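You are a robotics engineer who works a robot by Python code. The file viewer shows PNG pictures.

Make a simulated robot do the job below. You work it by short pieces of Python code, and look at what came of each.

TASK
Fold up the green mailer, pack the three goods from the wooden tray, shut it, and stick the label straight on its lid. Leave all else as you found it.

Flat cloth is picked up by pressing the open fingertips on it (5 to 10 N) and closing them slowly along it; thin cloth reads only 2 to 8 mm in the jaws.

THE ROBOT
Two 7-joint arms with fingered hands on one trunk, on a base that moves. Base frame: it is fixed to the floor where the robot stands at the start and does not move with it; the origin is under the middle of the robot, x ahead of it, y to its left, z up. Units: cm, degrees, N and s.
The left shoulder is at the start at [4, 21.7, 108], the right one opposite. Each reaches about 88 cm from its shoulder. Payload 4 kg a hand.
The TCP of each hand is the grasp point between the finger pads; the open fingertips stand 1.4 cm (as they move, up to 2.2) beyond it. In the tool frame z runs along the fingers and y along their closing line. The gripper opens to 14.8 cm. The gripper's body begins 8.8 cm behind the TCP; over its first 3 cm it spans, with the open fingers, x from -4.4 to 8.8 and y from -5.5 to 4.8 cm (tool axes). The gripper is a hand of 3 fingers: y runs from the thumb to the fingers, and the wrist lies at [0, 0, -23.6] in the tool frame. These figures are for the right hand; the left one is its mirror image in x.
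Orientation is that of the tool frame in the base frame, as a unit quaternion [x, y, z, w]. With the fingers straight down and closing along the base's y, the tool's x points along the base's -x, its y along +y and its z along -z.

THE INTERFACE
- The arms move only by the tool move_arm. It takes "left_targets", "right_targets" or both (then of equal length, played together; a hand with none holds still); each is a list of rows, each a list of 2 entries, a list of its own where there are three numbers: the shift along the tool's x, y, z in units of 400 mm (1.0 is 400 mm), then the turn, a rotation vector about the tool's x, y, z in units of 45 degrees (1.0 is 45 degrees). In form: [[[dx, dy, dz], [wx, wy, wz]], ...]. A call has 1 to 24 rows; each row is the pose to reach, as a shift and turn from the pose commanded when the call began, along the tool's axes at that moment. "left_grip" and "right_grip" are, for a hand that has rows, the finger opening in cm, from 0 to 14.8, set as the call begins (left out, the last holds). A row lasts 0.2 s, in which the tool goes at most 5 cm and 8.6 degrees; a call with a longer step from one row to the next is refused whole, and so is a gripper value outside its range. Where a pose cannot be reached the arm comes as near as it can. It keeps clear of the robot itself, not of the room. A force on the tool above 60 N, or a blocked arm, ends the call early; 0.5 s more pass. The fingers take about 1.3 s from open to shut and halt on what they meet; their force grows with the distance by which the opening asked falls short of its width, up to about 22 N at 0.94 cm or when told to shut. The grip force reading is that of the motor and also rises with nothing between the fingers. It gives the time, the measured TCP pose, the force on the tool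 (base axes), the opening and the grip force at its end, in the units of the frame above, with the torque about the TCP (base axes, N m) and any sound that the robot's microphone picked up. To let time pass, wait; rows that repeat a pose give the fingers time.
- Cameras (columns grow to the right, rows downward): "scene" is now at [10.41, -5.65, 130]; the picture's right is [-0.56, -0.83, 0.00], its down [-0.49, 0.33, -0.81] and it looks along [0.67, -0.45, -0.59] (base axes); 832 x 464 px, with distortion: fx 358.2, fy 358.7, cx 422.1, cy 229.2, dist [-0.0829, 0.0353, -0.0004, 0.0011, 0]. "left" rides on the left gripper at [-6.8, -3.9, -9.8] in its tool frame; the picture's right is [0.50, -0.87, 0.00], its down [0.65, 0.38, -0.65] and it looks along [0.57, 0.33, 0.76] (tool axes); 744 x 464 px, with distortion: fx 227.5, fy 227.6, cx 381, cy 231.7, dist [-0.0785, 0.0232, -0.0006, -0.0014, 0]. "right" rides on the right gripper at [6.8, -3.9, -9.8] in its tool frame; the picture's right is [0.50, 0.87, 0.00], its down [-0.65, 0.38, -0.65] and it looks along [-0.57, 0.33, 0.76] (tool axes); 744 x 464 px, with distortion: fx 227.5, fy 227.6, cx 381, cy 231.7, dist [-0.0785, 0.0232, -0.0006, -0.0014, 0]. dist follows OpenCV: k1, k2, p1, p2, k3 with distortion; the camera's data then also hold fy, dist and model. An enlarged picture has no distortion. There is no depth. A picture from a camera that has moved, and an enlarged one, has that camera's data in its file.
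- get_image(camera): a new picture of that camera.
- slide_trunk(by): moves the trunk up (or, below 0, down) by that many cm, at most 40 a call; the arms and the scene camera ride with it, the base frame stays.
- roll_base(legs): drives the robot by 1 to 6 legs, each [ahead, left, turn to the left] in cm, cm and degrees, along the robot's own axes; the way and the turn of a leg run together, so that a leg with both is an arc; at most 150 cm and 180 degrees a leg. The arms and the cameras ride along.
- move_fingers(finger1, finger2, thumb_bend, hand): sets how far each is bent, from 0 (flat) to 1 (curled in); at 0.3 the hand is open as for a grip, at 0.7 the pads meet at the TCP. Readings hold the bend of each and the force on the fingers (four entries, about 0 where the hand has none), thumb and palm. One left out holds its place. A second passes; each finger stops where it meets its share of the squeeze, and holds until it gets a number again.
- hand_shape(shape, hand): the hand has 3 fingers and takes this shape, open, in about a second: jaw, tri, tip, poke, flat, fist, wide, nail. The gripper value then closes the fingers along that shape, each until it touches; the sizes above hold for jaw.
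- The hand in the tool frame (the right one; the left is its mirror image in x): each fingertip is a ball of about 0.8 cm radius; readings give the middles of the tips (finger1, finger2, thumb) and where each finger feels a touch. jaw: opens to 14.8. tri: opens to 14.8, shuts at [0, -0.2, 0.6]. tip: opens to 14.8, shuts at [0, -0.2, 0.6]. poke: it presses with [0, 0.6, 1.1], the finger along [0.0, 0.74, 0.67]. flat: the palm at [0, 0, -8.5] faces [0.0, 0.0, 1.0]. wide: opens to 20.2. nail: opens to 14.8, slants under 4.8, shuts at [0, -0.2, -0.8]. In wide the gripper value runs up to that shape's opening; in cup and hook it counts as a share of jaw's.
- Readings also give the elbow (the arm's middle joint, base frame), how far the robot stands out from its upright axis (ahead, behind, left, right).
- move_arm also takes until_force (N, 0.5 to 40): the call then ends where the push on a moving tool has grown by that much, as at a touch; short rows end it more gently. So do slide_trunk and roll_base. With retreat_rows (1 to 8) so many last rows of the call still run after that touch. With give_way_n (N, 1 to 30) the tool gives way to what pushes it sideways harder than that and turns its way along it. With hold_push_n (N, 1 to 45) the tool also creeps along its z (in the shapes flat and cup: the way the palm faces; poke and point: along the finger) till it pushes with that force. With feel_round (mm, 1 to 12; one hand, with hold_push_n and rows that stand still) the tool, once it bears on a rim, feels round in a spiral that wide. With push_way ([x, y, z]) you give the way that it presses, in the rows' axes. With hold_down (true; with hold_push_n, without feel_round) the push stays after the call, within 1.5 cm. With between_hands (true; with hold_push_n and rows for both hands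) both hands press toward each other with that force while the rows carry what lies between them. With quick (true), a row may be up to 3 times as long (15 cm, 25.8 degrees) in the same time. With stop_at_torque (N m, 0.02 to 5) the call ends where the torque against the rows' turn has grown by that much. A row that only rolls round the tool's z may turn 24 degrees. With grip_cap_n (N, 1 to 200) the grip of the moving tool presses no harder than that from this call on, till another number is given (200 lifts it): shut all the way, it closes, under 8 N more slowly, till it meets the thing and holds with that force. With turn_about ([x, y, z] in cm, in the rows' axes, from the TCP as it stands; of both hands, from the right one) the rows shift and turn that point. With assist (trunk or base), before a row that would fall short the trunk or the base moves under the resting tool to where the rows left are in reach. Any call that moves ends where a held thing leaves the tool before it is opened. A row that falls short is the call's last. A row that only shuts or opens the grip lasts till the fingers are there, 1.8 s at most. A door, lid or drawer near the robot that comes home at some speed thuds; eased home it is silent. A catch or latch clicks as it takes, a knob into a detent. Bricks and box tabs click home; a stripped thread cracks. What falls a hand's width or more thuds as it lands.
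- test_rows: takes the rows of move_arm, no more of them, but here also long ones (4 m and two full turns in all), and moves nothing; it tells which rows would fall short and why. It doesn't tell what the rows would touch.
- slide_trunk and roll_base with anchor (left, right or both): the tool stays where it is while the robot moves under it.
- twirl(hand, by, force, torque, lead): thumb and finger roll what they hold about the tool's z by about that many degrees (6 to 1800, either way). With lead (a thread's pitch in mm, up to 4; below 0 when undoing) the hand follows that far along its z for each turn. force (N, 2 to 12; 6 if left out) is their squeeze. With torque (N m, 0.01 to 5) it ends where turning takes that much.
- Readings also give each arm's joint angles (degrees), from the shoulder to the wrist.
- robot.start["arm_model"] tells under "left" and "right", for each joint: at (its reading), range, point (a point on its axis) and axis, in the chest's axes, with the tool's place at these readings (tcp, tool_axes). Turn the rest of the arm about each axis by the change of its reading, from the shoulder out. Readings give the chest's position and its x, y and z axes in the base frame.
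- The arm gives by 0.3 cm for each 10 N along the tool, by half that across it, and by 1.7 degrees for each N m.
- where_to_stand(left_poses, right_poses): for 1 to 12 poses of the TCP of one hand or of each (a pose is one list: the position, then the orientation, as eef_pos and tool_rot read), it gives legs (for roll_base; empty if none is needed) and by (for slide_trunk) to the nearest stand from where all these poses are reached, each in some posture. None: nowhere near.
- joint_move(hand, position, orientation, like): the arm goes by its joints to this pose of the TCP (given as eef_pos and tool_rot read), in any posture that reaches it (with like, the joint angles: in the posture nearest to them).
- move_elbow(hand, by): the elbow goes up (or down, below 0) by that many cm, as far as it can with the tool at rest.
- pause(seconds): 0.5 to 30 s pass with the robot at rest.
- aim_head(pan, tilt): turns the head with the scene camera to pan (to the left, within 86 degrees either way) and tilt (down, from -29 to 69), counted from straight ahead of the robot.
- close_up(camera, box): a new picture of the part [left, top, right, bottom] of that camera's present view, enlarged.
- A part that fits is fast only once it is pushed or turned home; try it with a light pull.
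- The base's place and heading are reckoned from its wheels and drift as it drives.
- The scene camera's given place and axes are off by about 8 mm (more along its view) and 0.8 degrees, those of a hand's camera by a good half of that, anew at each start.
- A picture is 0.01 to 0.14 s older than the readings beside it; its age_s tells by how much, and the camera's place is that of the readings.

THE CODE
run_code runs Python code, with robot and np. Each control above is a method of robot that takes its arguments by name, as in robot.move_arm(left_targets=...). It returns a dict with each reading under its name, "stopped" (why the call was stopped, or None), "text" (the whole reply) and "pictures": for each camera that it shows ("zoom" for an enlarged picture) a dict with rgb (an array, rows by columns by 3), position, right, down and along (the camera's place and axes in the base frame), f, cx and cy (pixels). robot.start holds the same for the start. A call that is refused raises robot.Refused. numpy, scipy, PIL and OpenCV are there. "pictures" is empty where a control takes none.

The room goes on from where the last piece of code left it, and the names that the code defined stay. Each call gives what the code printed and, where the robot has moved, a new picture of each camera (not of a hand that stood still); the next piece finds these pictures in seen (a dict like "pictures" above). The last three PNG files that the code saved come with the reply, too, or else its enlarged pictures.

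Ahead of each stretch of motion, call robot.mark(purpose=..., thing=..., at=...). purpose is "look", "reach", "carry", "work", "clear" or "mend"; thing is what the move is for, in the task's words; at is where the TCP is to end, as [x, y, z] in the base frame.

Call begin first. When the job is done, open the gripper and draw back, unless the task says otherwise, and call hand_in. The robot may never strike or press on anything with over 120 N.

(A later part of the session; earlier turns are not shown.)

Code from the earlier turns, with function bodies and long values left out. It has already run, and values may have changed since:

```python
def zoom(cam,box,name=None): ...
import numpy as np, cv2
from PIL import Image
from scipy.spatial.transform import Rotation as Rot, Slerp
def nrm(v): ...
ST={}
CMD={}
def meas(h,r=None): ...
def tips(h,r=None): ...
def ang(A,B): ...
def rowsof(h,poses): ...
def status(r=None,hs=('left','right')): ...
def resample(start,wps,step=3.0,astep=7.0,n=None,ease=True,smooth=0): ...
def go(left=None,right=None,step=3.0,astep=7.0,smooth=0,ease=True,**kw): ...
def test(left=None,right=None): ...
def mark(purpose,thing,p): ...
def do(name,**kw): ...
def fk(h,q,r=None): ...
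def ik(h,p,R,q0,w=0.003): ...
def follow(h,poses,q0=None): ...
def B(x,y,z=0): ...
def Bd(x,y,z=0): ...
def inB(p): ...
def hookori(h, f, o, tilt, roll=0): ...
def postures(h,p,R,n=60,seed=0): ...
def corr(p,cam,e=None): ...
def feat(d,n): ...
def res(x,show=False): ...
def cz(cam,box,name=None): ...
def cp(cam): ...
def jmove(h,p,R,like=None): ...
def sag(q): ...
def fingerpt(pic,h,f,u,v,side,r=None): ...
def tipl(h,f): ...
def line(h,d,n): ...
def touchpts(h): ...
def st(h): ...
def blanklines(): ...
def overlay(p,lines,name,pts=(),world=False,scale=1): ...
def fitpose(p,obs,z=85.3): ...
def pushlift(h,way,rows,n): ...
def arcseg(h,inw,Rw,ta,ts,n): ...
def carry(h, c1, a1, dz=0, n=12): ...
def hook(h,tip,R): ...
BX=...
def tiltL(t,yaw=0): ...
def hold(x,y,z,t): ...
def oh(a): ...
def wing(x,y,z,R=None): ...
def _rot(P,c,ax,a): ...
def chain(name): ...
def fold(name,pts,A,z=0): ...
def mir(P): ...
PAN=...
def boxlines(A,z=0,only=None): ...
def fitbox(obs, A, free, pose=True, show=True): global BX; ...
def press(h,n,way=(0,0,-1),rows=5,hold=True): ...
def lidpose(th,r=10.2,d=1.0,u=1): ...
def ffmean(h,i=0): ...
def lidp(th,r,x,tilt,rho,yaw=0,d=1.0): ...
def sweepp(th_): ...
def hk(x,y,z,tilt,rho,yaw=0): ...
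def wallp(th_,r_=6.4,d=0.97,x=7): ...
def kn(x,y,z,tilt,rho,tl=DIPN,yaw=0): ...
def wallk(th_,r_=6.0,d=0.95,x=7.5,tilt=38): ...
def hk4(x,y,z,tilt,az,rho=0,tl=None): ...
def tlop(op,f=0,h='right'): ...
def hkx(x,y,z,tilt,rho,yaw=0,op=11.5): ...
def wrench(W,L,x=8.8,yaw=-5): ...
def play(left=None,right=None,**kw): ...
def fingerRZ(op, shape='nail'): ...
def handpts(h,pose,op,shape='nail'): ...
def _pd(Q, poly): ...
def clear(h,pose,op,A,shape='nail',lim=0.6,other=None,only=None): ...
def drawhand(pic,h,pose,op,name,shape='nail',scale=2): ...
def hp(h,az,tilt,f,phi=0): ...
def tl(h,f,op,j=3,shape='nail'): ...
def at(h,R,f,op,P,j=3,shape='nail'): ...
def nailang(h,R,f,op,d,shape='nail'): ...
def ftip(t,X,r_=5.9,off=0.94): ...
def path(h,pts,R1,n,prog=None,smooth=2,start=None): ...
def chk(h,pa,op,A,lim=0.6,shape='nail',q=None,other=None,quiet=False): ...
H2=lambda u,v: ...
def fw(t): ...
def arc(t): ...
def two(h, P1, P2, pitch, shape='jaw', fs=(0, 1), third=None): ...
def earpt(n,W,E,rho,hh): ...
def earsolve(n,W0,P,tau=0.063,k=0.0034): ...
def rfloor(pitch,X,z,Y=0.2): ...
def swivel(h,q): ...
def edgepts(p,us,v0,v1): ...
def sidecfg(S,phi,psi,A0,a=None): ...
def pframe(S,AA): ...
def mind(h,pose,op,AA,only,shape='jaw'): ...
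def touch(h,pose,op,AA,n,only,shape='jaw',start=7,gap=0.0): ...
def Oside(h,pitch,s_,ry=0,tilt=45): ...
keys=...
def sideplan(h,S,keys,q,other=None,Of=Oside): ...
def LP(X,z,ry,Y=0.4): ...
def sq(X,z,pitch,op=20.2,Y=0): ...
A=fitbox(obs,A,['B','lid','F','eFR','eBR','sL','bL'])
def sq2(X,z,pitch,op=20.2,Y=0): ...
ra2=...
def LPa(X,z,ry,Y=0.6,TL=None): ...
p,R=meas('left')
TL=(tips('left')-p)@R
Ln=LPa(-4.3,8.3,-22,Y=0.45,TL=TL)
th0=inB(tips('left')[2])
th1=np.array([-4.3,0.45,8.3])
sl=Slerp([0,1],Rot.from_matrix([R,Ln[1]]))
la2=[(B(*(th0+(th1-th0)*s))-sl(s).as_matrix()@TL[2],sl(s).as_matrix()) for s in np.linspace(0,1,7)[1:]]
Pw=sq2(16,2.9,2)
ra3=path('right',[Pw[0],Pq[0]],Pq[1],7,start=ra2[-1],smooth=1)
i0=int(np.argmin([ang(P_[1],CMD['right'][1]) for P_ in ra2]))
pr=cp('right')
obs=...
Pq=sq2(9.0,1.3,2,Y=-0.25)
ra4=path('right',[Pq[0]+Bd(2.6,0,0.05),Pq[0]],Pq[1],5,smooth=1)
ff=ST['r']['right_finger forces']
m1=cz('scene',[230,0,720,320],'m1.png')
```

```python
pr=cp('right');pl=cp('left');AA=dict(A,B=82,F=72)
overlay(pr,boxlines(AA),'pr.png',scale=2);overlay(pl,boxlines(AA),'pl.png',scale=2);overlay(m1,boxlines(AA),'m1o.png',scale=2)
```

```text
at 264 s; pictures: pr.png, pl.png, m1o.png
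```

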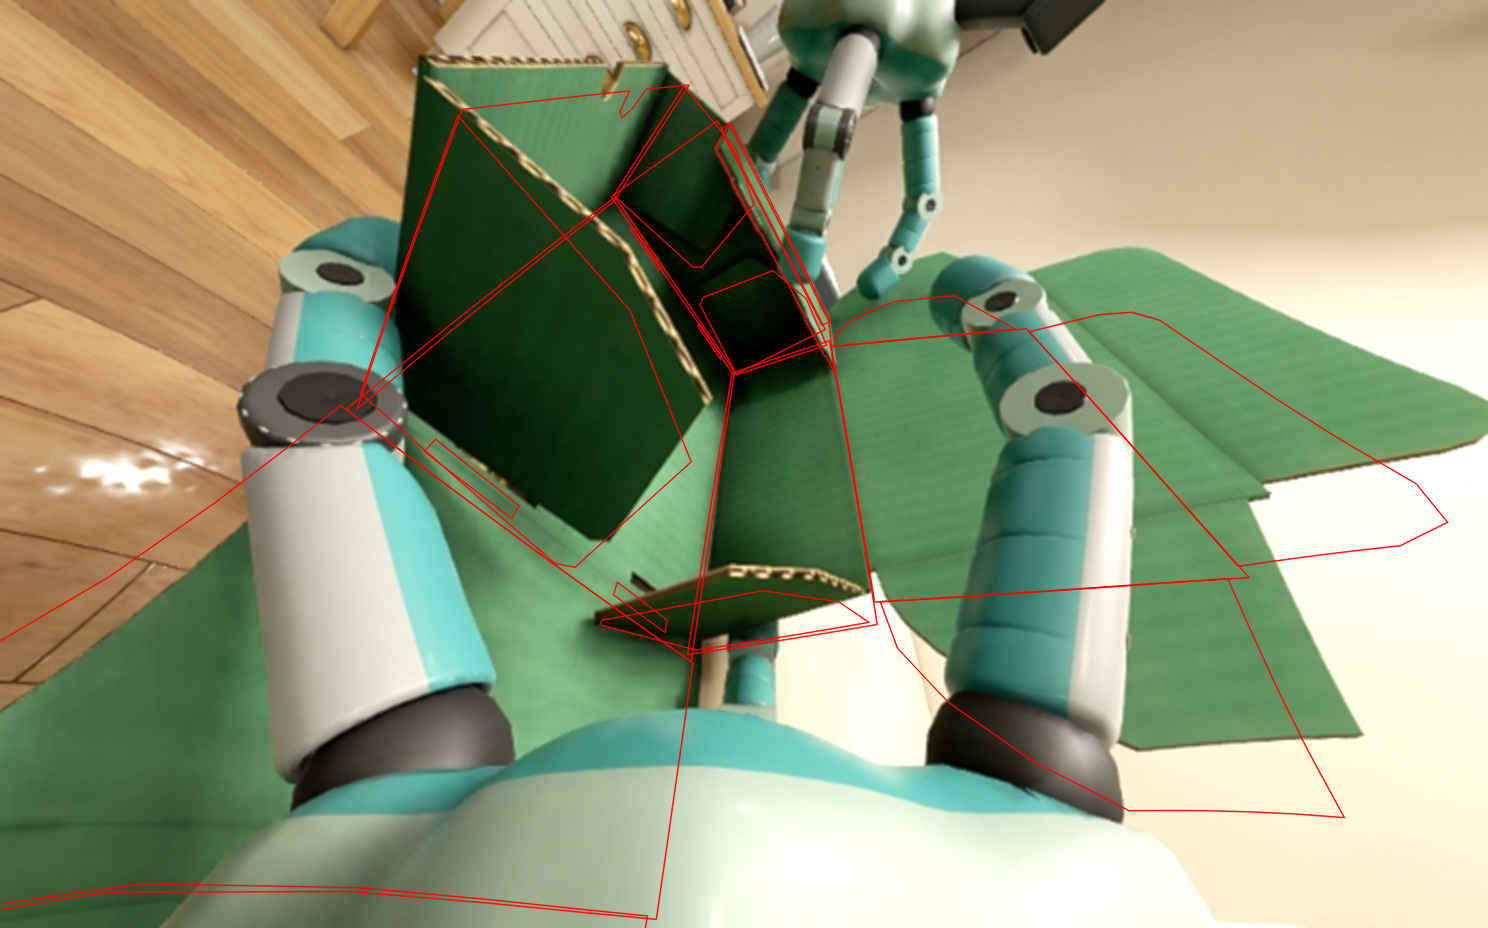

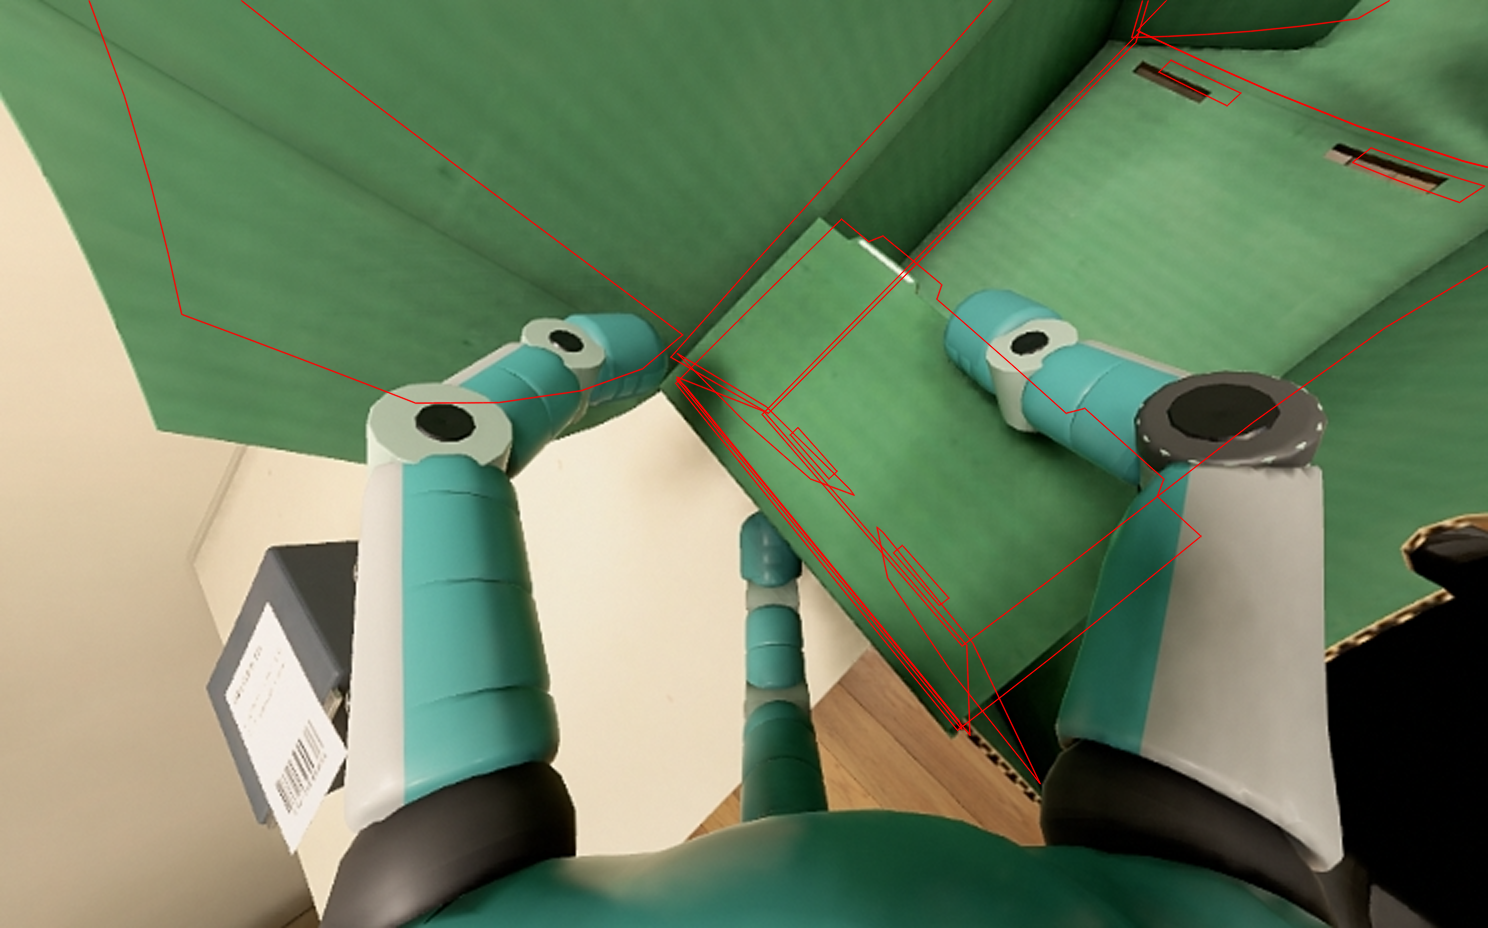

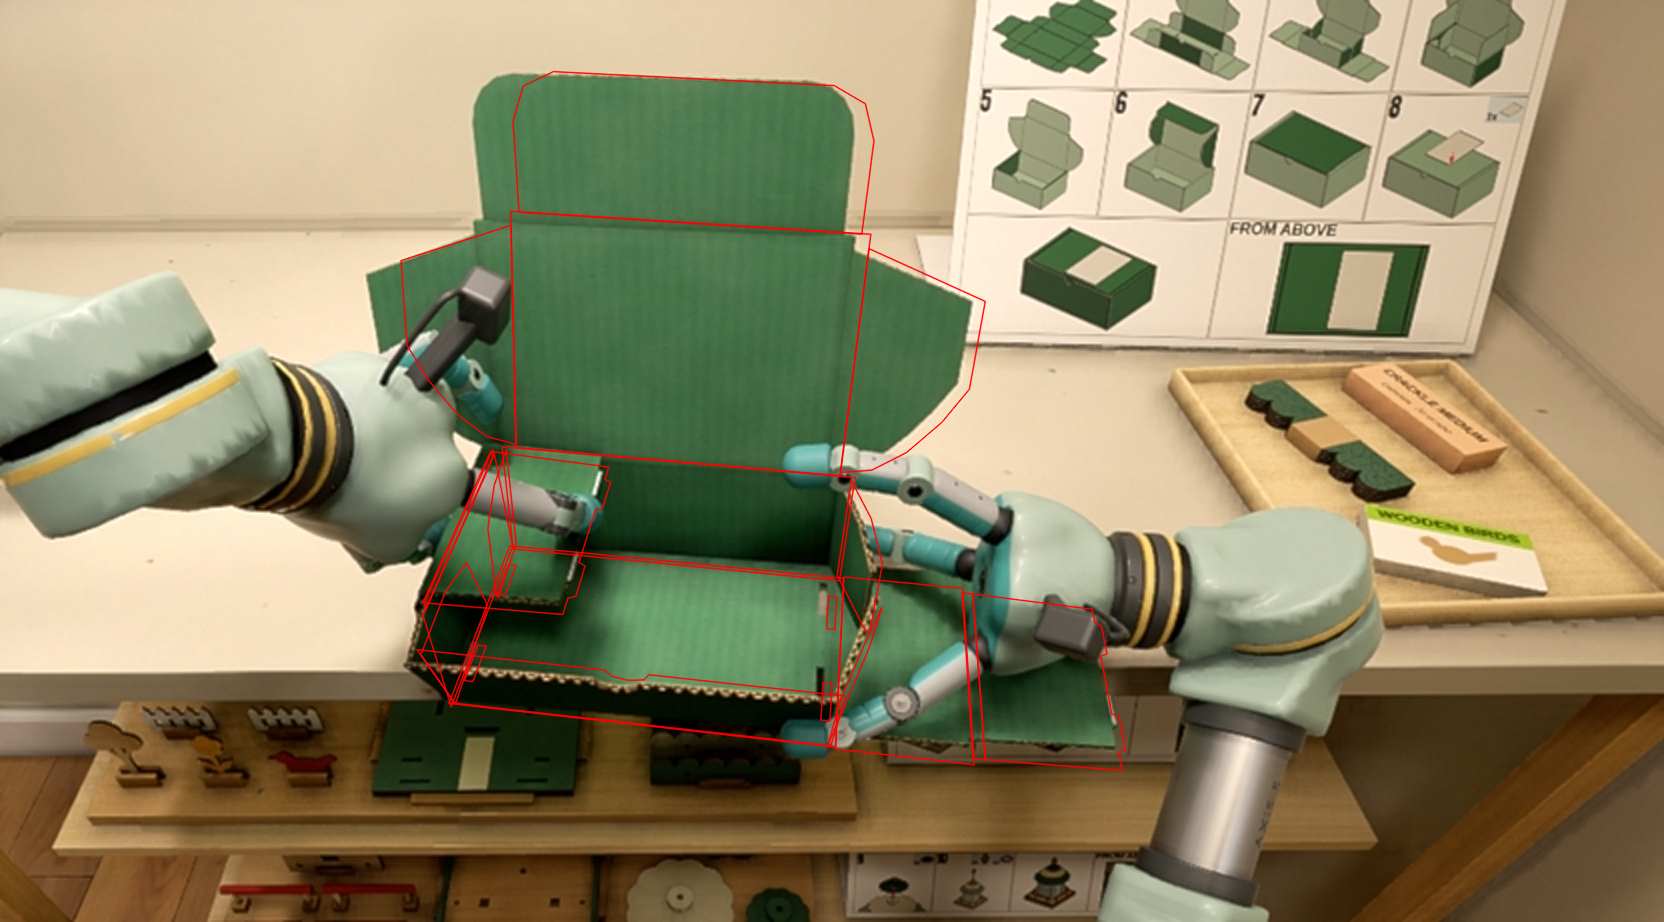

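```python
z1=zoom('right',[290,20,440,200],'z1.png')
im=np.asarray(z1['rgb']).astype(float)/255;Image.fromarray((np.clip(im,0,1)**0.55*255).astype(np.uint8)).save('z1.png')
z2=zoom('scene',[310,150,410,260],'z2.png')
im=np.asarray(z2['rgb']).astype(float)/255;Image.fromarray((np.clip(im,0,1)**0.6*255).astype(np.uint8)).save('z2.png')
z3=zoom('left',[430,280,570,420],'z3.png')
im=np.asarray(z3['rgb']).astype(float)/255;Image.fromarray((np.clip(im,0,1)**0.55*255).astype(np.uint8)).save('z3.png')
print(PAN['eFL'] if 'eFL' in PAN else PAN)
```

```text
[(-10.55, -7.02), (-16.4, -7.02), (-16.81, -7.43), (-16.81, -12.21), (-14.3, -13.56), (-10.55, -13.82)]
at 264 s; pictures: z1.png, z2.png, z3.png
```

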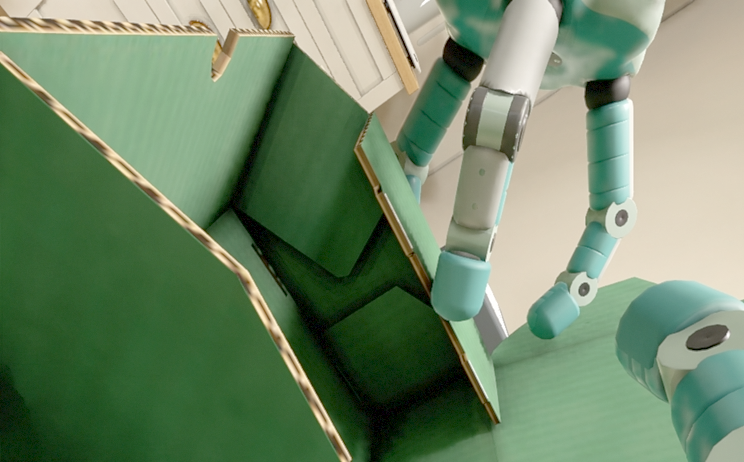

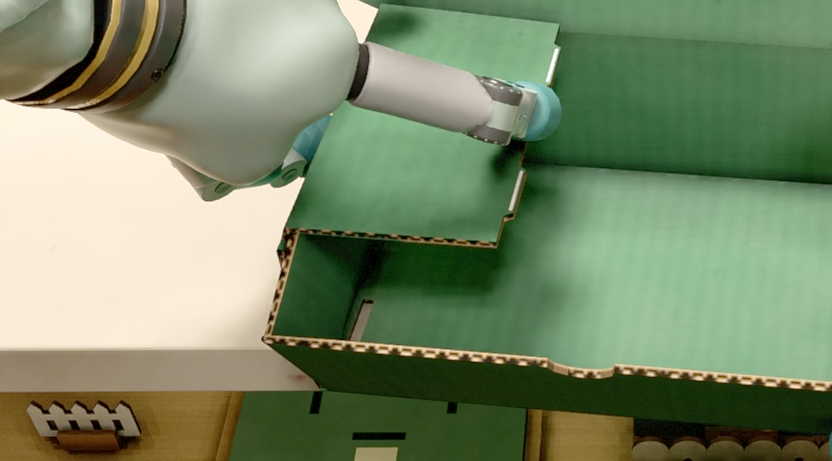

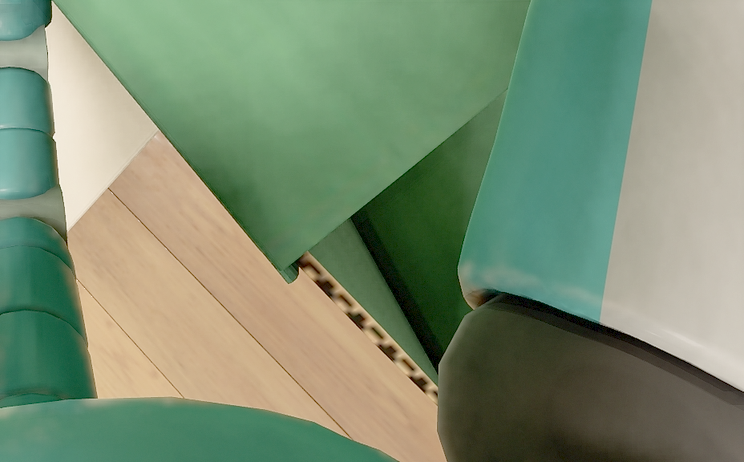

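```python
def about(pose,P,axis,deg):
    Q_=Rot.from_rotvec(np.radians(deg)*nrm(axis)).as_matrix();return (P+Q_@(pose[0]-P),Q_@pose[1])
f2=tips('left')[1];pa=[about(CMD['left'],f2,Bd(0,1,0),-d) for d in (2,4,6,7,7,7)]
p,R=meas('left');TL=(tips('left')-p)@R;print(inB(pa[-1][0]+TL@pa[-1][1].T).round(2))
mark('work','green mailer left inner wall',pa[-1][0])
play(left=pa);st(['left','right'])
m1=cz('scene',[230,0,720,320],'m1.png')
```

```text
[[-10.92   5.24  11.16]
 [-12.18   0.71   5.61]
 [ -4.37   0.37   9.35]]
!! ['stopped in row 6 (left hand): the held thing left the tool; the commanded pose is now the measured one']
t 265.4 stop: stopped in row 6 (left hand): the held thing left the tool; the commanded pose is now the  []
  left B [-9.82  1.98  9.15] err [0. 0. 0.] F [-3.09 -0.22  0.7 ] ff [0.0, 2.6, 0.0, 0.1, 0.6, 0.1] open 7.14
    tips [[-11.06, 5.33, 11.27], [-12.04, 0.59, 5.62], [-4.28, 0.41, 9.56]] touch [None, [-11.45, 0.71, 5.43], [-4.14, 0.36, 8.8]] q [104.0, 48.0, -105.0, 128.0, -148.0, 59.0, -31.0]
  right B [ 8.58 -0.23  6.66] err [ 0.07  0.02 -0.04] F [ 1.14 -0.86  0.  ] ff [0.1, 3.2, 0.0, 0.1, 3.7, 0.0] open 15.99
    tips [[7.4, -0.26, 13.87], [9.0, 7.88, 2.15], [8.29, -7.64, 2.32]] touch [None, [9.93, 6.95, 2.21], [9.84, -6.85, 2.58]] q [29.0, 0.0, 18.0, 104.0, -138.0, 128.0, 145.0]
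at 265 s; pictures: scene, left, m1.png
```

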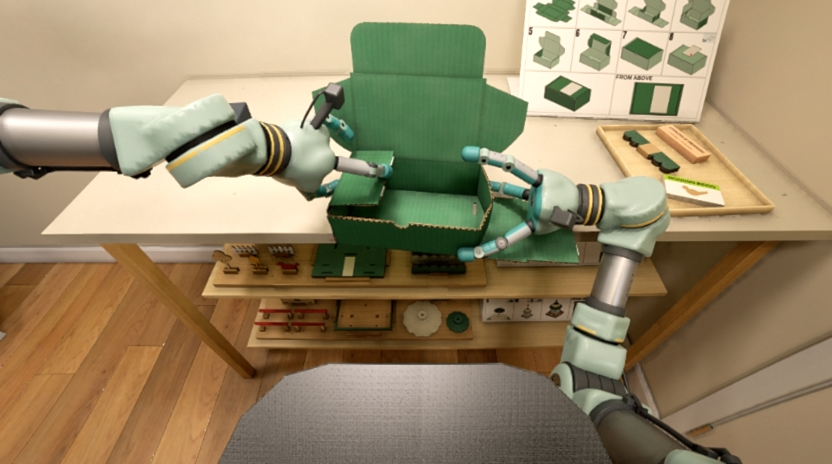

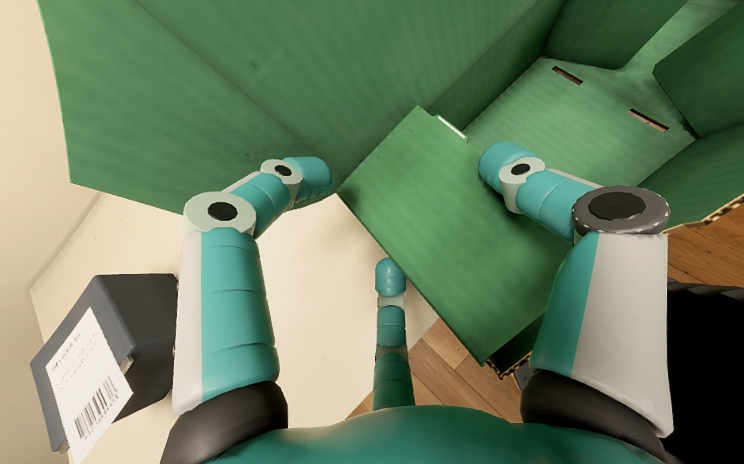

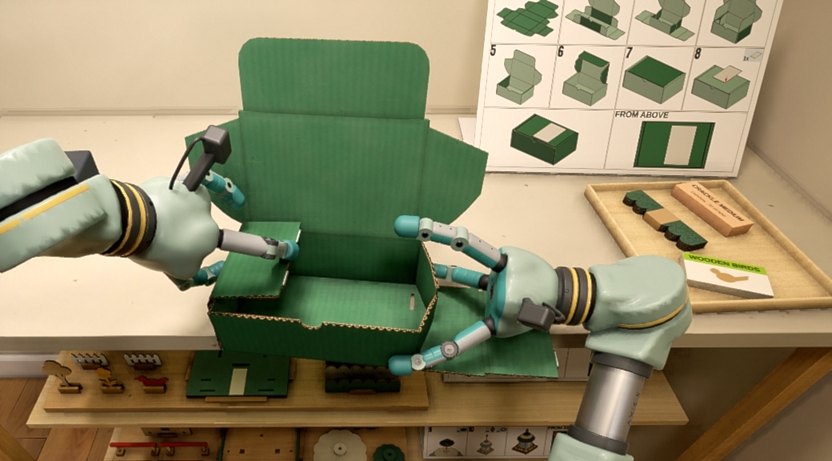

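```python
pr=cp('right');pl=cp('left');A.update(B=88,F=80,lid=-14,bL=76);BX['c']=BX['c']+np.array([-0.3,0.3,0]);BX['a']=-6
overlay(pr,boxlines(A),'pr.png',scale=2);overlay(pl,boxlines(A),'pl.png',scale=2);overlay(m1,boxlines(A),'m1o.png',scale=2)
```

```text
at 266 s; pictures: pr.png, pl.png, m1o.png
```

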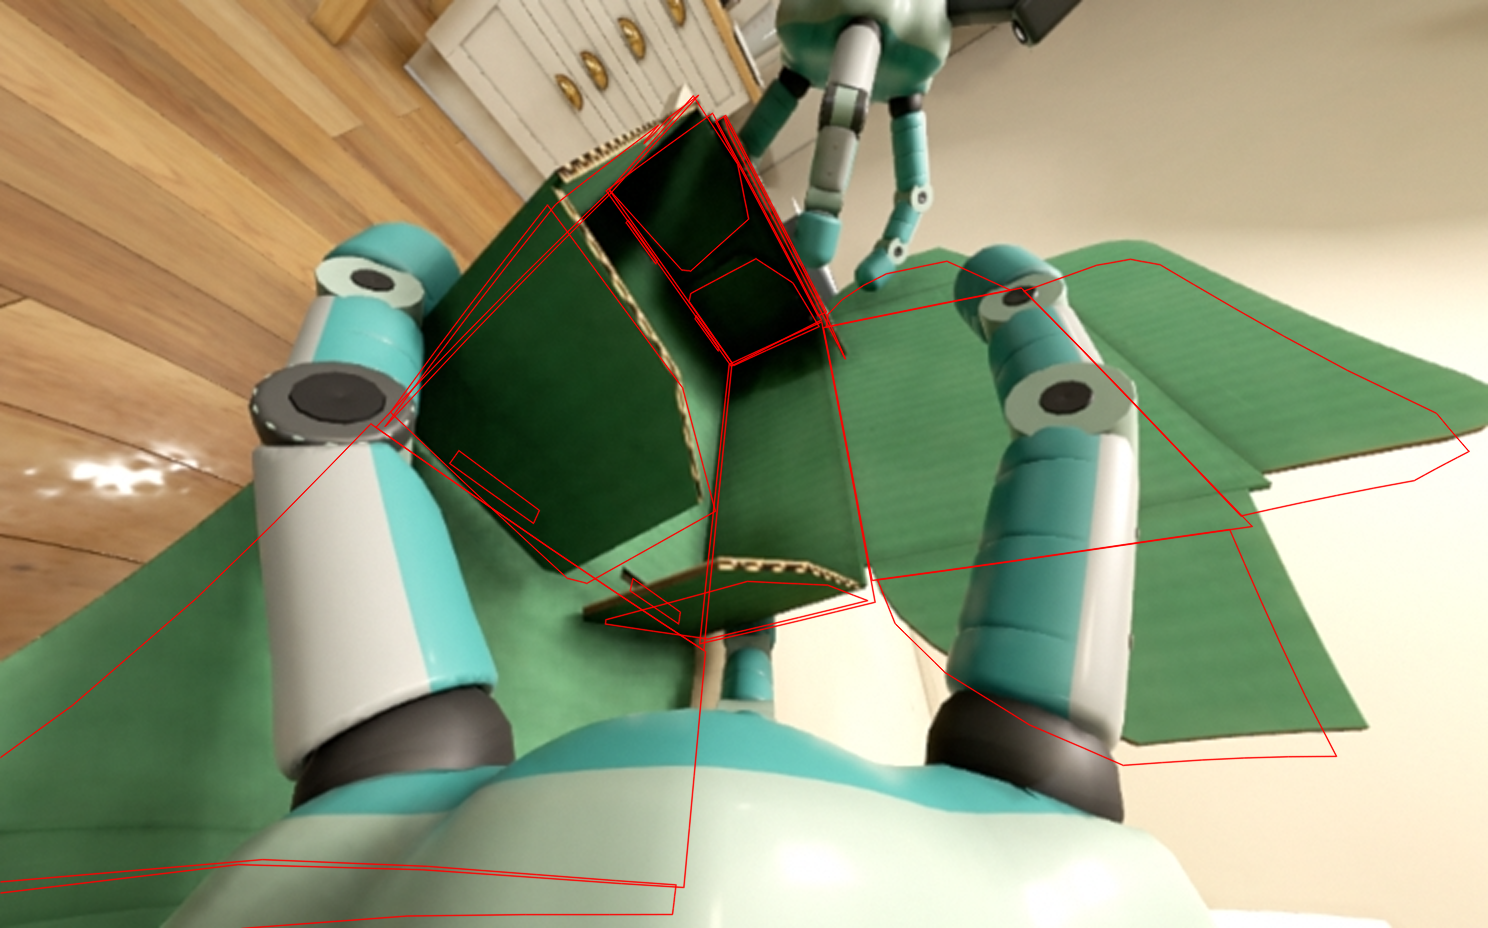

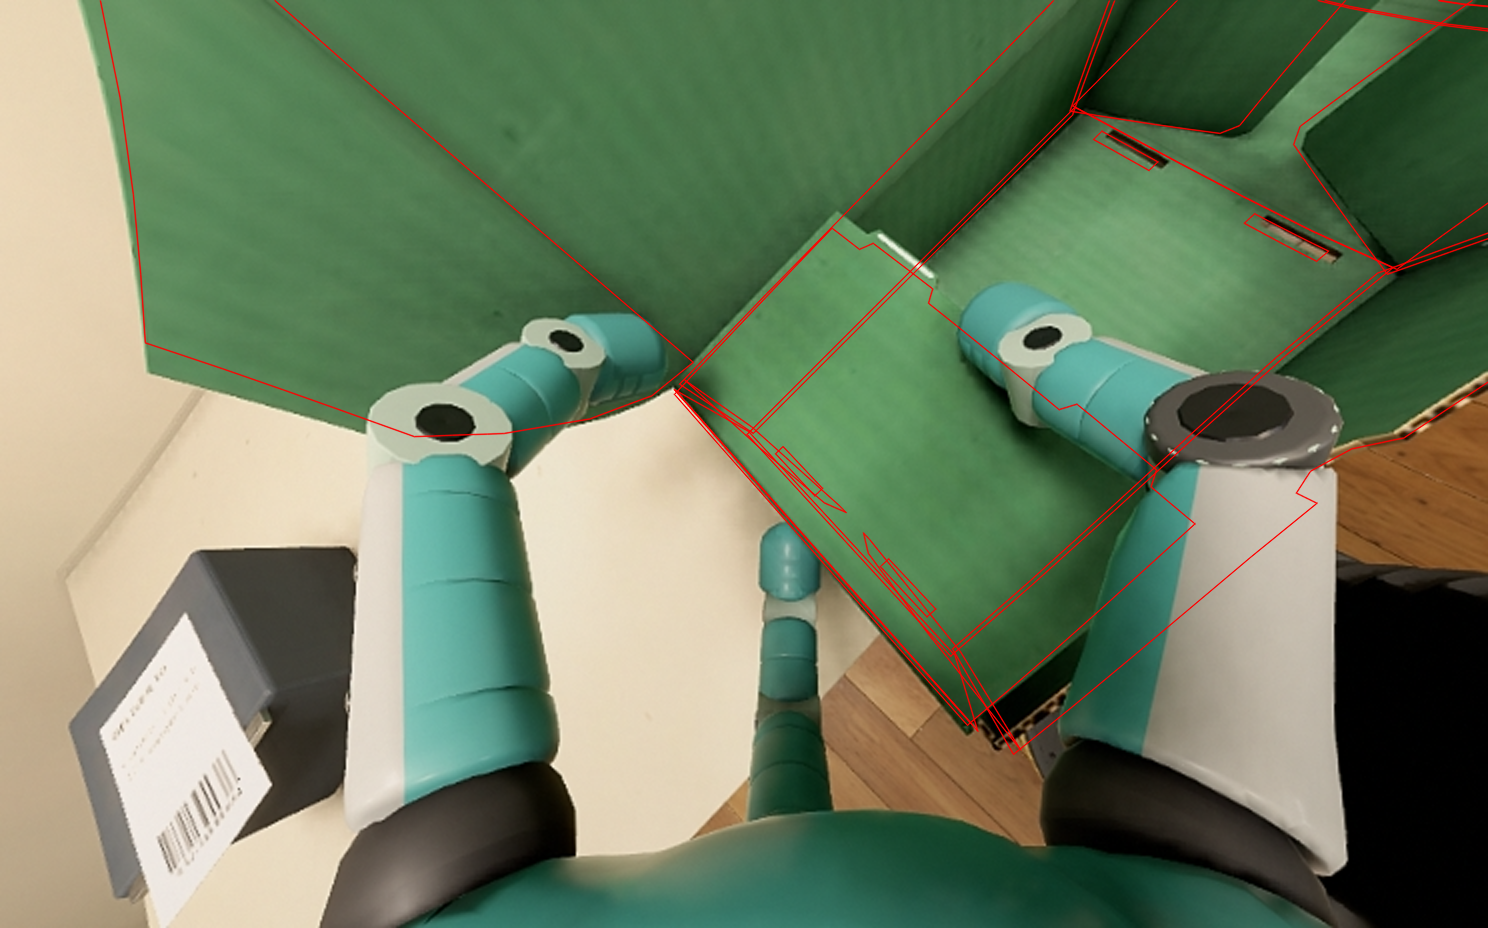

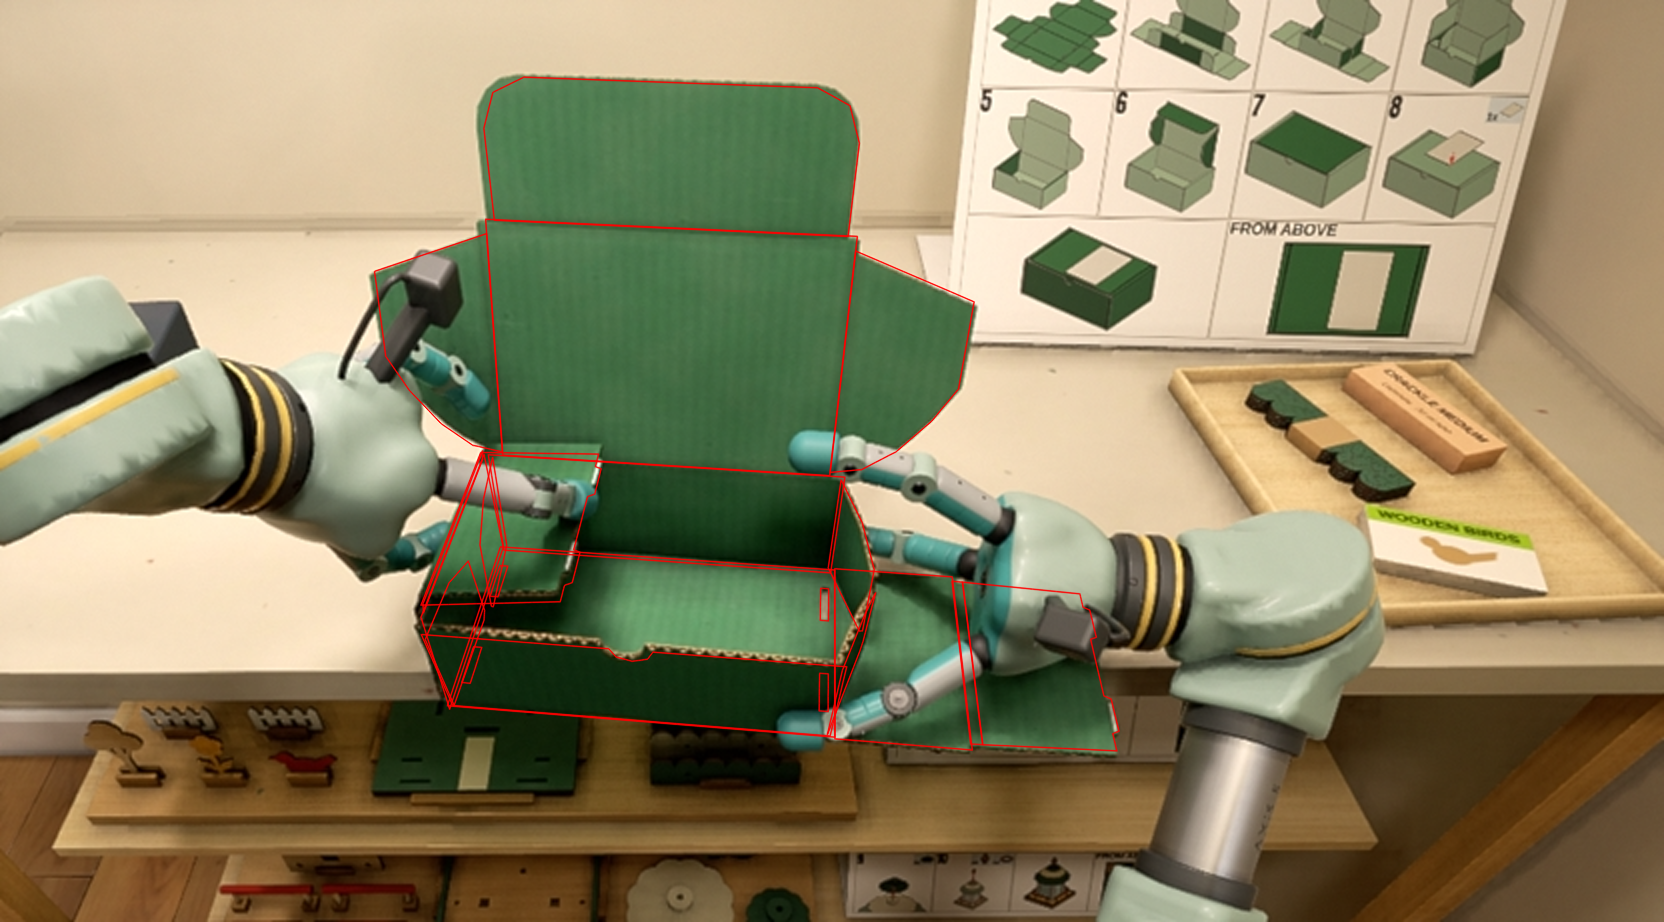

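```python
obs=[(pl,'bL',(-26.03,6.08,-0.28),H2(836,212)),(pl,'bL',(-18.85,6.4,-0.28),H2(678,386)),(pl,'bL',(-18.85,-6.4,-0.28),H2(972,728)),
(pl,'base',(10.22,3.54),H2(1137,149)),(pl,'base',(10.22,-3.54),H2(1302,239)),(pl,'F',(-10.6,-14.02,-0.14),H2(1000,750)),
(m1,'bL',(-26.03,6.08,-0.28),H2(602,445)),(m1,'bL',(-26.03,-6.08,-0.28),H2(558,596)),(m1,'F',(-10.6,-14.02,-0.14),H2(419,627)),(m1,'F',(10.6,-14.02,-0.14),H2(838,660)),
(m1,'bR',(26.03,-6.08),H2(1114,750)),(m1,'B',(10.6,14.1),H2(843,479)),(m1,'tuck',(0,33.8),H2(671,80)),(m1,'base',(10.22,3.54),H2(824,604)),
(pr,'F',(10.6,-14.02,-0.14),H2(558,175)),(pr,'B',(10.6,14.1,-0.14),H2(868,586))]
fitbox(obs,A,['sL','bL','F','B','lid']);print(BX);st(['left','right'])
print(fold('bL',[(-26.03,0,-0.28),(-18.85,0,-0.28)],A),fold('sL',[(-18.2,0,-0.28)],A))
print(sidecfg('L',90,120,A),sidecfg('L',90,180,A))
print(keys)
```

```text
pose [-1.03 30.57 -6.77] {'sL': 90.5, 'bL': 71.1, 'F': 83.8, 'B': 89.8, 'lid': -18.7} res [0.07 0.06 0.1  0.39 0.61 0.11 0.11 0.09 0.15 0.43 0.56 0.32 0.23 0.27 0.45 0.44]
{'c': array([-1.03, 30.57, 85.3 ]), 'a': np.float64(-6.766473712606842)}
t 265.4 stop: stopped in row 6 (left hand): the held thing left the tool; the commanded pose is now the  []
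  left B [-9.42  2.23  9.15] err [0. 0. 0.] F [-3.1  -0.14  0.7 ] ff [0.0, 2.6, 0.0, 0.1, 0.6, 0.1] open 7.14
    tips [[-10.57, 5.61, 11.27], [-11.68, 0.89, 5.62], [-3.93, 0.51, 9.56]] touch [None, [-11.09, 1.0, 5.43], [-3.79, 0.46, 8.8]] q [104.0, 48.0, -105.0, 128.0, -148.0, 59.0, -31.0]
  right B [ 8.91 -0.47  6.66] err [ 0.07  0.02 -0.04] F [ 1.11 -0.89  0.  ] ff [0.1, 3.2, 0.0, 0.1, 3.7, 0.0] open 15.99
    tips [[7.73, -0.47, 13.87], [9.54, 7.62, 2.15], [8.43, -7.87, 2.32]] touch [None, [10.45, 6.67, 2.21], [9.99, -7.12, 2.58]] q [29.0, 0.0, 18.0, 104.0, -138.0, 128.0, 145.0]
[[ -3.58   0.     9.04]
 [-10.69   0.     7.99]] [[-10.93   0.     7.21]]
{'B': 89.8, 'lid': -18.7, 'wR': 0.7, 'tuck': 10.4, 'eBL': 90.0, 'eBR': 71.7, 'wL': -0.2, 'F': 83.8, 'eFR': 72.8, 'eFL': 90.0, 'sL': 90, 'aL': 55, 'bL': 65} {'B': 89.8, 'lid': -18.7, 'wR': 0.7, 'tuck': 10.4, 'eBL': 90.0, 'eBR': 71.7, 'wL': -0.2, 'F': 83.8, 'eFR': 72.8, 'eFL': 90.0, 'sL': 90, 'aL': 55, 'bL': 125}
[(0, 0, 20, 0, 0, 1, 5.7, -4.8), (7, 8, 20, 0, 0, 1, 5.7, -4.8), (19, 10, 18, 0, 0, 1, 5.6, -4.6), (33, 11, 14, 0, 0, 1, 5.4, -4.0), (47, 11, 10, 0, 0, 1, 5.1, -3.0), (61, 11, 5, 0, 0, 1, 4.7, -1.8), (74, 11, 0, 0, 0, 1, 4.2, -0.8), (85, 10, -3, 0, 0, 1, 3.2, 0), (90, 6, -4, 0.02, 0, 1, 1.2, 0.3), (90, 6, -4, 0.1, 0, 1, -0.6, 0.5), (90, 10, -4, 0.22, 0, 2, 5.0, -2.4), (91, 11, -4, 0.34, 0, 2, 5.0, -2.0), (92, 12, -4, 0.46, 0, 2, 5.0, -1.6), (93, 13, -4, 0.58, 0, 2, 5.0, -1.1), (94, 15, -4, 0.7, 0, 2, 4.9, -0.6), (96, 19, -4, 0.82, -2, 2, 4.8, -0.2), (98, 28, -4, 0.93, -5, 2, 4.7, 0.2), (98, 42, -4, 1, -9, 2, 4.6, 0.4), (97, 58, -4, 1, -12, 2, 4.6, 0.4), (96, 74, -4, 1, -12, 2, 4.6, 0.4), (94, 90, -4, 1, -10, 2, 4.6, 0.4), (92, 105, -4, 1, -6, 2, 4.6, 0.4), (90, 120, -4, 1, -2, 2, 4.6, 0.4), (88, 132, -4, 1, 0, 2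, 4.8, 0.4)]
at 266 s; pictures: none, as the robot has not moved
```

```python
def LF(z2,ry,op,X2=-11.9,Y=0.9,S='left'):
    R_=Oside('left',-4,1,ry);return at('left',R_,1,op,(X2,Y,z2),shape='jaw')
def tipsB(h,P_,op):
    o=op if np.ndim(op) else [op]*3
    return np.array([inB(P_[0]+P_[1]@tl(h,f,o[f],3,'jaw')) for f in range(3)])
def psi_of(T,S='L',A0=None):
    best=None
    for psi in np.arange(60,184,1.0):
        AA=sidecfg(S,90,psi,A0 or A);a,b=fold('b'+S,[((-1 if S=='L' else 1)*18.85,0,-0.28),((-1 if S=='L' else 1)*26.03,0,-0.28)],AA)
        e=nrm(b-a);d=T-a;d[1]=0;s=d@e;n_=np.linalg.norm(d-s*e)*np.sign(np.cross(e,d)[1]*(-1 if S=='L' else 1))
        if best is None or abs(n_-0.8)<best[0]: best=(abs(n_-0.8),psi,s)
    return best[1:]
print([round(ang(CMD['left'][1],Oside('left',-4,1,ry)),1) for ry in (-32,-29,-26)])
AU=dict(A,F=89,B=90)
q=None
for z2,ry,op in [(5.6,-29,6.4),(5.6,-22,6.4),(5.6,-14,6.4),(5.5,-7,6.4),(5.3,-2,6.4),(5.2,0,6.4),(5.2,0,5),(5.2,0,3.6),(5.2,0,2.4),(5.2,0,1.4)]:
    P_=LF(z2,ry,op);T=tipsB('left',P_,op);psi,s=psi_of(T[2].copy(),'L',AU);AA=sidecfg('L',90,psi,AU);q,e=follow('left',[P_],q)
    print(z2,ry,op,'tcp',inB(P_[0]).round(1),T.round(1).tolist(),psi,round(s,1),q.round(),round(e,2));print('     ',clear('left',P_,op,AA,'jaw',0.8))
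```

```text
[np.float64(3.5), np.float64(1.1), np.float64(2.8)]
5.6 -29 6.4 tcp [-9.8  1.9  8.9] [[-10.9, 5.1, 11.0], [-11.9, 0.9, 5.6], [-5.8, 0.9, 9.0]] 86.0 4.6 [ 103.   48. -105.  129. -150.   60.  -29.] 0.0
      {'f2>eBL': (0.41, 'tip', 'out'), 'f2>sL': (0.11, 'tip', 'out'), 'f3>bL': (0.01, 'tip', 'out')}
5.6 -22 6.4 tcp [-9.4  1.9  8.6] [[-10.3, 5.1, 10.8], [-11.9, 0.9, 5.6], [-5.5, 0.9, 8.2]] 95.0 4.8 [ 107.   43. -108.  129. -151.   66.  -32.] 0.0
      {'f2>eBL': (0.41, 'tip', 'out'), 'f2>sL': (0.11, 'tip', 'out'), 'f3>bL': (0.03, 'tip', 'out')}
5.6 -14 6.4 tcp [-9.   1.9  8.2] [[-9.6, 5.1, 10.6], [-11.9, 0.9, 5.6], [-5.2, 0.9, 7.3]] 104.0 5.1 [ 110.   38. -112.  129. -152.   73.  -34.] 0.0
      {'f2>eBL': (0.41, 'tip', 'out'), 'f2>sL': (0.11, 'tip', 'out'), 'f3>bL': (-0.02, 'tip', 'out')}
5.5 -7 6.4 tcp [-8.7  1.9  7.7] [[-9.0, 5.1, 10.1], [-11.9, 0.9, 5.5], [-5.0, 0.9, 6.3]] 113.0 5.4 [ 113.   33. -115.  128. -153.   78.  -36.] 0.0
      {'f2>eBL': (0.41, 'tip', 'out'), 'f2>sL': (0.11, 'tip', 'out'), 'f3>bL': (-0.01, 'tip', 'out')}
5.3 -2 6.4 tcp [-8.5  1.9  7.3] [[-8.6, 5.1, 9.7], [-11.9, 0.9, 5.3], [-5.0, 0.9, 5.5]] 120.0 5.6 [ 114.   29. -117.  128. -154.   82.  -38.] 0.0
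      {'f2>eBL': (0.41, 'tip', 'out'), 'f2>sL': (0.11, 'tip', 'out'), 'f3>bL': (-0.04, 'tip', 'out')}
5.2 0 6.4 tcp [-8.4  1.9  7. ] [[-8.4, 5.1, 9.4], [-11.9, 0.9, 5.2], [-5.0, 0.9, 5.2]] 123.0 5.8 [ 114.   28. -118.  128. -154.   83.  -38.] 0.0
      {'f2>eBL': (0.41, 'tip', 'out'), 'f2>sL': (0.11, 'tip', 'out'), 'f3>bL': (-0.03, 'tip', 'out')}
5.2 0 5 tcp [-9.   1.6  6.8] [[-9.0, 4.4, 8.7], [-11.9, 0.9, 5.2], [-6.2, 0.9, 5.2]] 131.0 4.7 [ 114.   29. -118.  128. -155.   83.  -38.] 0.0
      {'f2>eBL': (0.41, 'tip', 'out'), 'f2>sL': (0.11, 'tip', 'out'), 'f1>aL': (0.76, 'tip', 'out'), 'f1>bL': (0.74, 'tip', 'out'), 'f3>bL': (-0.03, 'tip', 'out')}
5.2 0 3.6 tcp [-9.6  1.4  6.5] [[-9.6, 3.7, 8.0], [-11.9, 0.9, 5.2], [-7.4, 0.9, 5.2]] 144.0 3.6 [ 114.   30. -119.  129. -155.   83.  -38.] 0.0
      {'f1>eBL': (0.55, 'tip', 'in'), 'f2>eBL': (0.41, 'tip', 'out'), 'f1>sL': (0.45, 'tip', 'in'), 'f2>sL': (0.11, 'tip', 'out'), 'f1>aL': (-0.17, 'tip', 'in'), 'f1>bL': (-0.18, 'tip', 'out'), 'f3>bL': (0.02, 'tip', 'out')}
5.2 0 2.4 tcp [-10.2   1.2   6.3] [[-10.2, 3.0, 7.3], [-11.9, 0.9, 5.2], [-8.4, 0.9, 5.2]] 160.0 2.9 [ 114.   31. -119.  130. -156.   82.  -38.] 0.0
      {'f1>eBL': (-0.23, 'tip', 'in'), 'f2>eBL': (0.41, 'tip', 'out'), 'f1>sL': (-0.26, 'tip', 'in'), 'f2>sL': (0.11, 'tip', 'out'), 'f1>aL': (-0.64, 'tip', 'in'), 'f1>bL': (-0.89, 'tip', 'out'), 'f3>bL': (0.01, 'tip', 'out')}
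5.2 0 1.4 tcp [-10.6   1.    6.2] [[-10.6, 2.5, 6.8], [-11.9, 0.9, 5.2], [-9.3, 0.9, 5.2]] 178.0 2.4 [ 114.   31. -120.  130. -157.   82.  -38.] 0.0
      {'f1>eBL': (-0.66, 'tip', 'out'), 'f2>eBL': (0.41, 'tip', 'out'), 'f3>eBL': (0.31, 'tip', 'in'), 'f1>sL': (-0.69, 'tip', 'in'), 'f2>sL': (0.11, 'tip', 'out'), 'f3>sL': (0.61, 'tip', 'in'), 'f1>aL': (-0.89, 'dist', 'out'), 'f1>bL': (-0.7, 'dist', 'in'), 'f2>bL': (0.72, 'tip', 'in'), 'f3>bL': (-0.01, 'tip', 'out')}
at 266 s; pictures: none, as the robot has not moved
```

```python
import re
def playR(left=None,right=None,**kw):
    # as play, but goes on where a mere touch that ends has stopped the call
    for k in range(3):
        play(left=left,right=right,**kw);s=ST['r']['stopped']
        if not(s and 'held thing left' in s): return
        i=int(re.search(r'row (\d+)',s).group(1));n=max(len(x) for x in (left,right) if x is not None)
        if i>=n: return
        left=None if left is None else (left[i:] or left[-1:]);right=None if right is None else (right[i:] or right[-1:])
seq=[(5.6,-29),(5.6,-28),(5.6,-25),(5.6,-21),(5.6,-16),(5.55,-11),(5.45,-6),(5.3,-2),(5.2,0),(5.2,0)]
la=[LF(z2,ry,6.4,X2=-11.8) for z2,ry in seq]
mark('work','green mailer left inner wall',la[-1][0])
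play(left=la,right=[CMD['right']]*len(la),lg=6.4,rg=15.2);st(['left','right'])
m1=cz('scene',[230,0,720,320],'m1.png')
```

```text
t 268.3 stop:  []
  left B [-8.08  1.88  7.08] err [ 0.26 -0.01  0.04] F [-1.8  -0.02  2.8 ] ff [0.0, 2.2, 0.1, 0.0, 1.1, 0.0] open 6.14
    tips [[-8.03, 4.36, 8.86], [-11.5, 1.11, 5.55], [-4.25, 0.78, 5.18]] touch [None, [-10.86, 1.1, 5.56], [-4.72, 0.89, 4.54]] q [114.0, 28.0, -117.0, 128.0, -154.0, 84.0, -39.0]
  right B [ 8.92 -0.46  6.65] err [ 0.08  0.03 -0.05] F [ 2.71 -0.46 -0.4 ] ff [0.0, 2.3, 0.0, 0.0, 2.4, 0.0] open 15.39
    tips [[7.88, -0.51, 14.22], [9.54, 7.48, 2.01], [8.32, -7.67, 2.4]] touch [None, [10.91, 6.51, 2.33], [9.96, -6.91, 2.59]] q [29.0, 0.0, 18.0, 104.0, -138.0, 128.0, 145.0]
at 268 s; pictures: scene, right, left, m1.png
```

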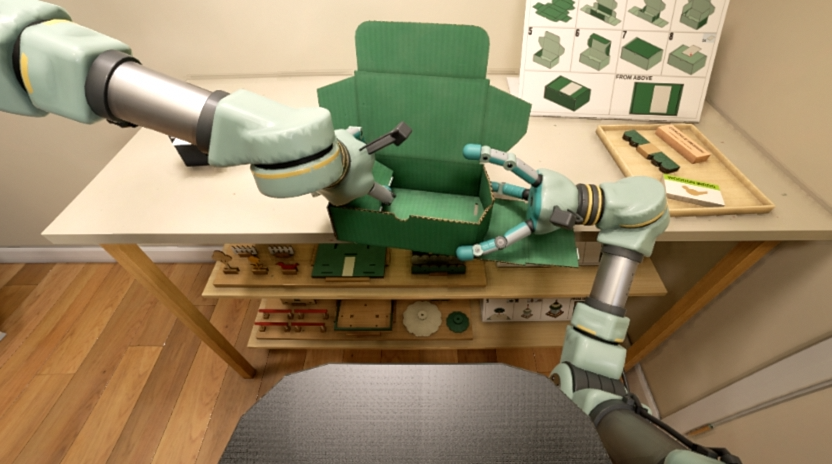

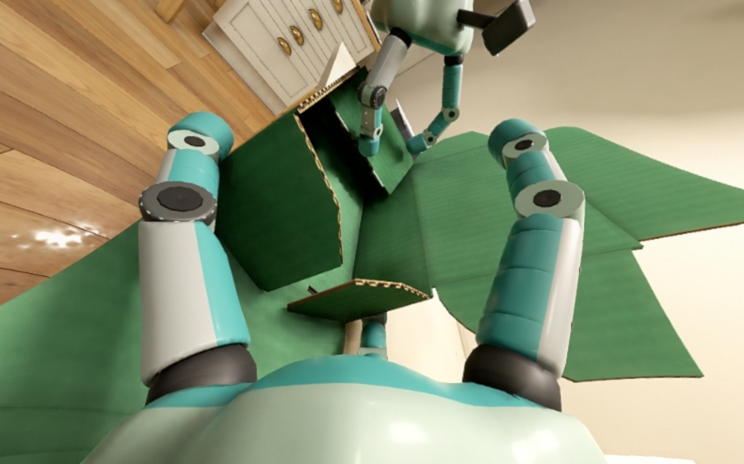

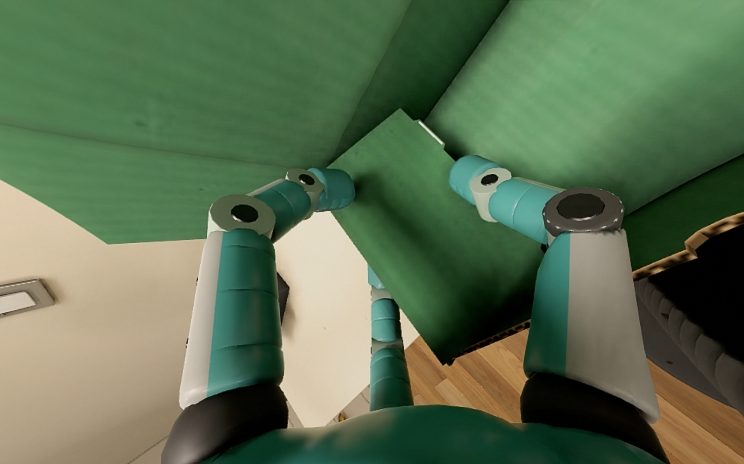

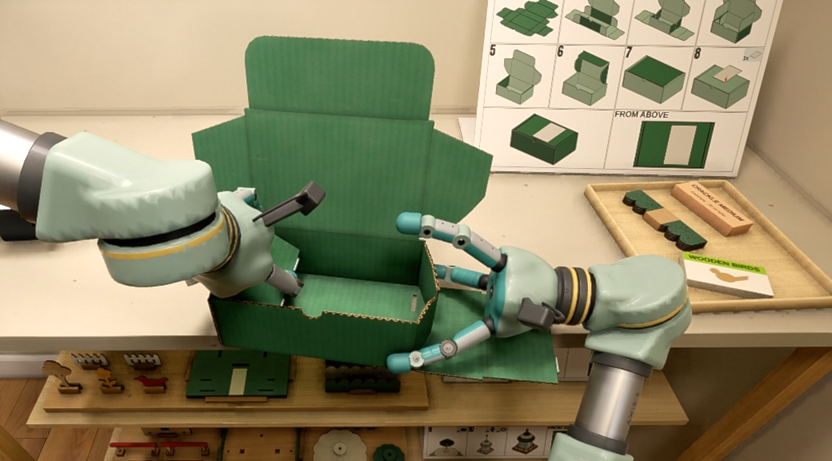

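```python
print(ST['r']['left_bend'])
mark('work','green mailer left inner wall',B(-10.0,1.4,6.0))
do('move_fingers',hand='left',finger1=0.48,finger2=0.555,thumb_bend=0.58);st(['left','right']);print(ST['r']['left_bend'])
```

```text
[0.59, 0.54, 0.51]
t 269.4 stop:  []
  left B [-8.26  1.9   7.06] err [0.08 0.01 0.02] F [-3.19 -0.54 -0.6 ] ff [0.1, 10.0, 0.1, 0.0, 9.3, 0.0] open 5.96
    tips [[-8.21, 5.74, 10.09], [-11.72, 1.22, 5.38], [-5.05, 1.11, 5.19]] touch [None, [-11.28, 1.12, 5.43], [-5.04, 1.28, 4.24]] q [114.0, 28.0, -117.0, 128.0, -154.0, 84.0, -39.0]
  right B [ 8.95 -0.44  6.67] err [ 0.11  0.05 -0.03] F [ 2.7   0.14 -0.1 ] ff [0.0, 2.2, 0.1, 0.0, 1.8, 0.0] open 15.28
    tips [[7.9, -0.5, 14.24], [9.47, 7.77, 2.08], [8.38, -7.65, 2.41]] touch [None, [10.94, 6.72, 2.35], [10.09, -6.89, 2.61]] q [29.0, 0.0, 18.0, 104.0, -139.0, 128.0, 145.0]
[0.48, 0.53, 0.56]
at 269 s; pictures: scene
```

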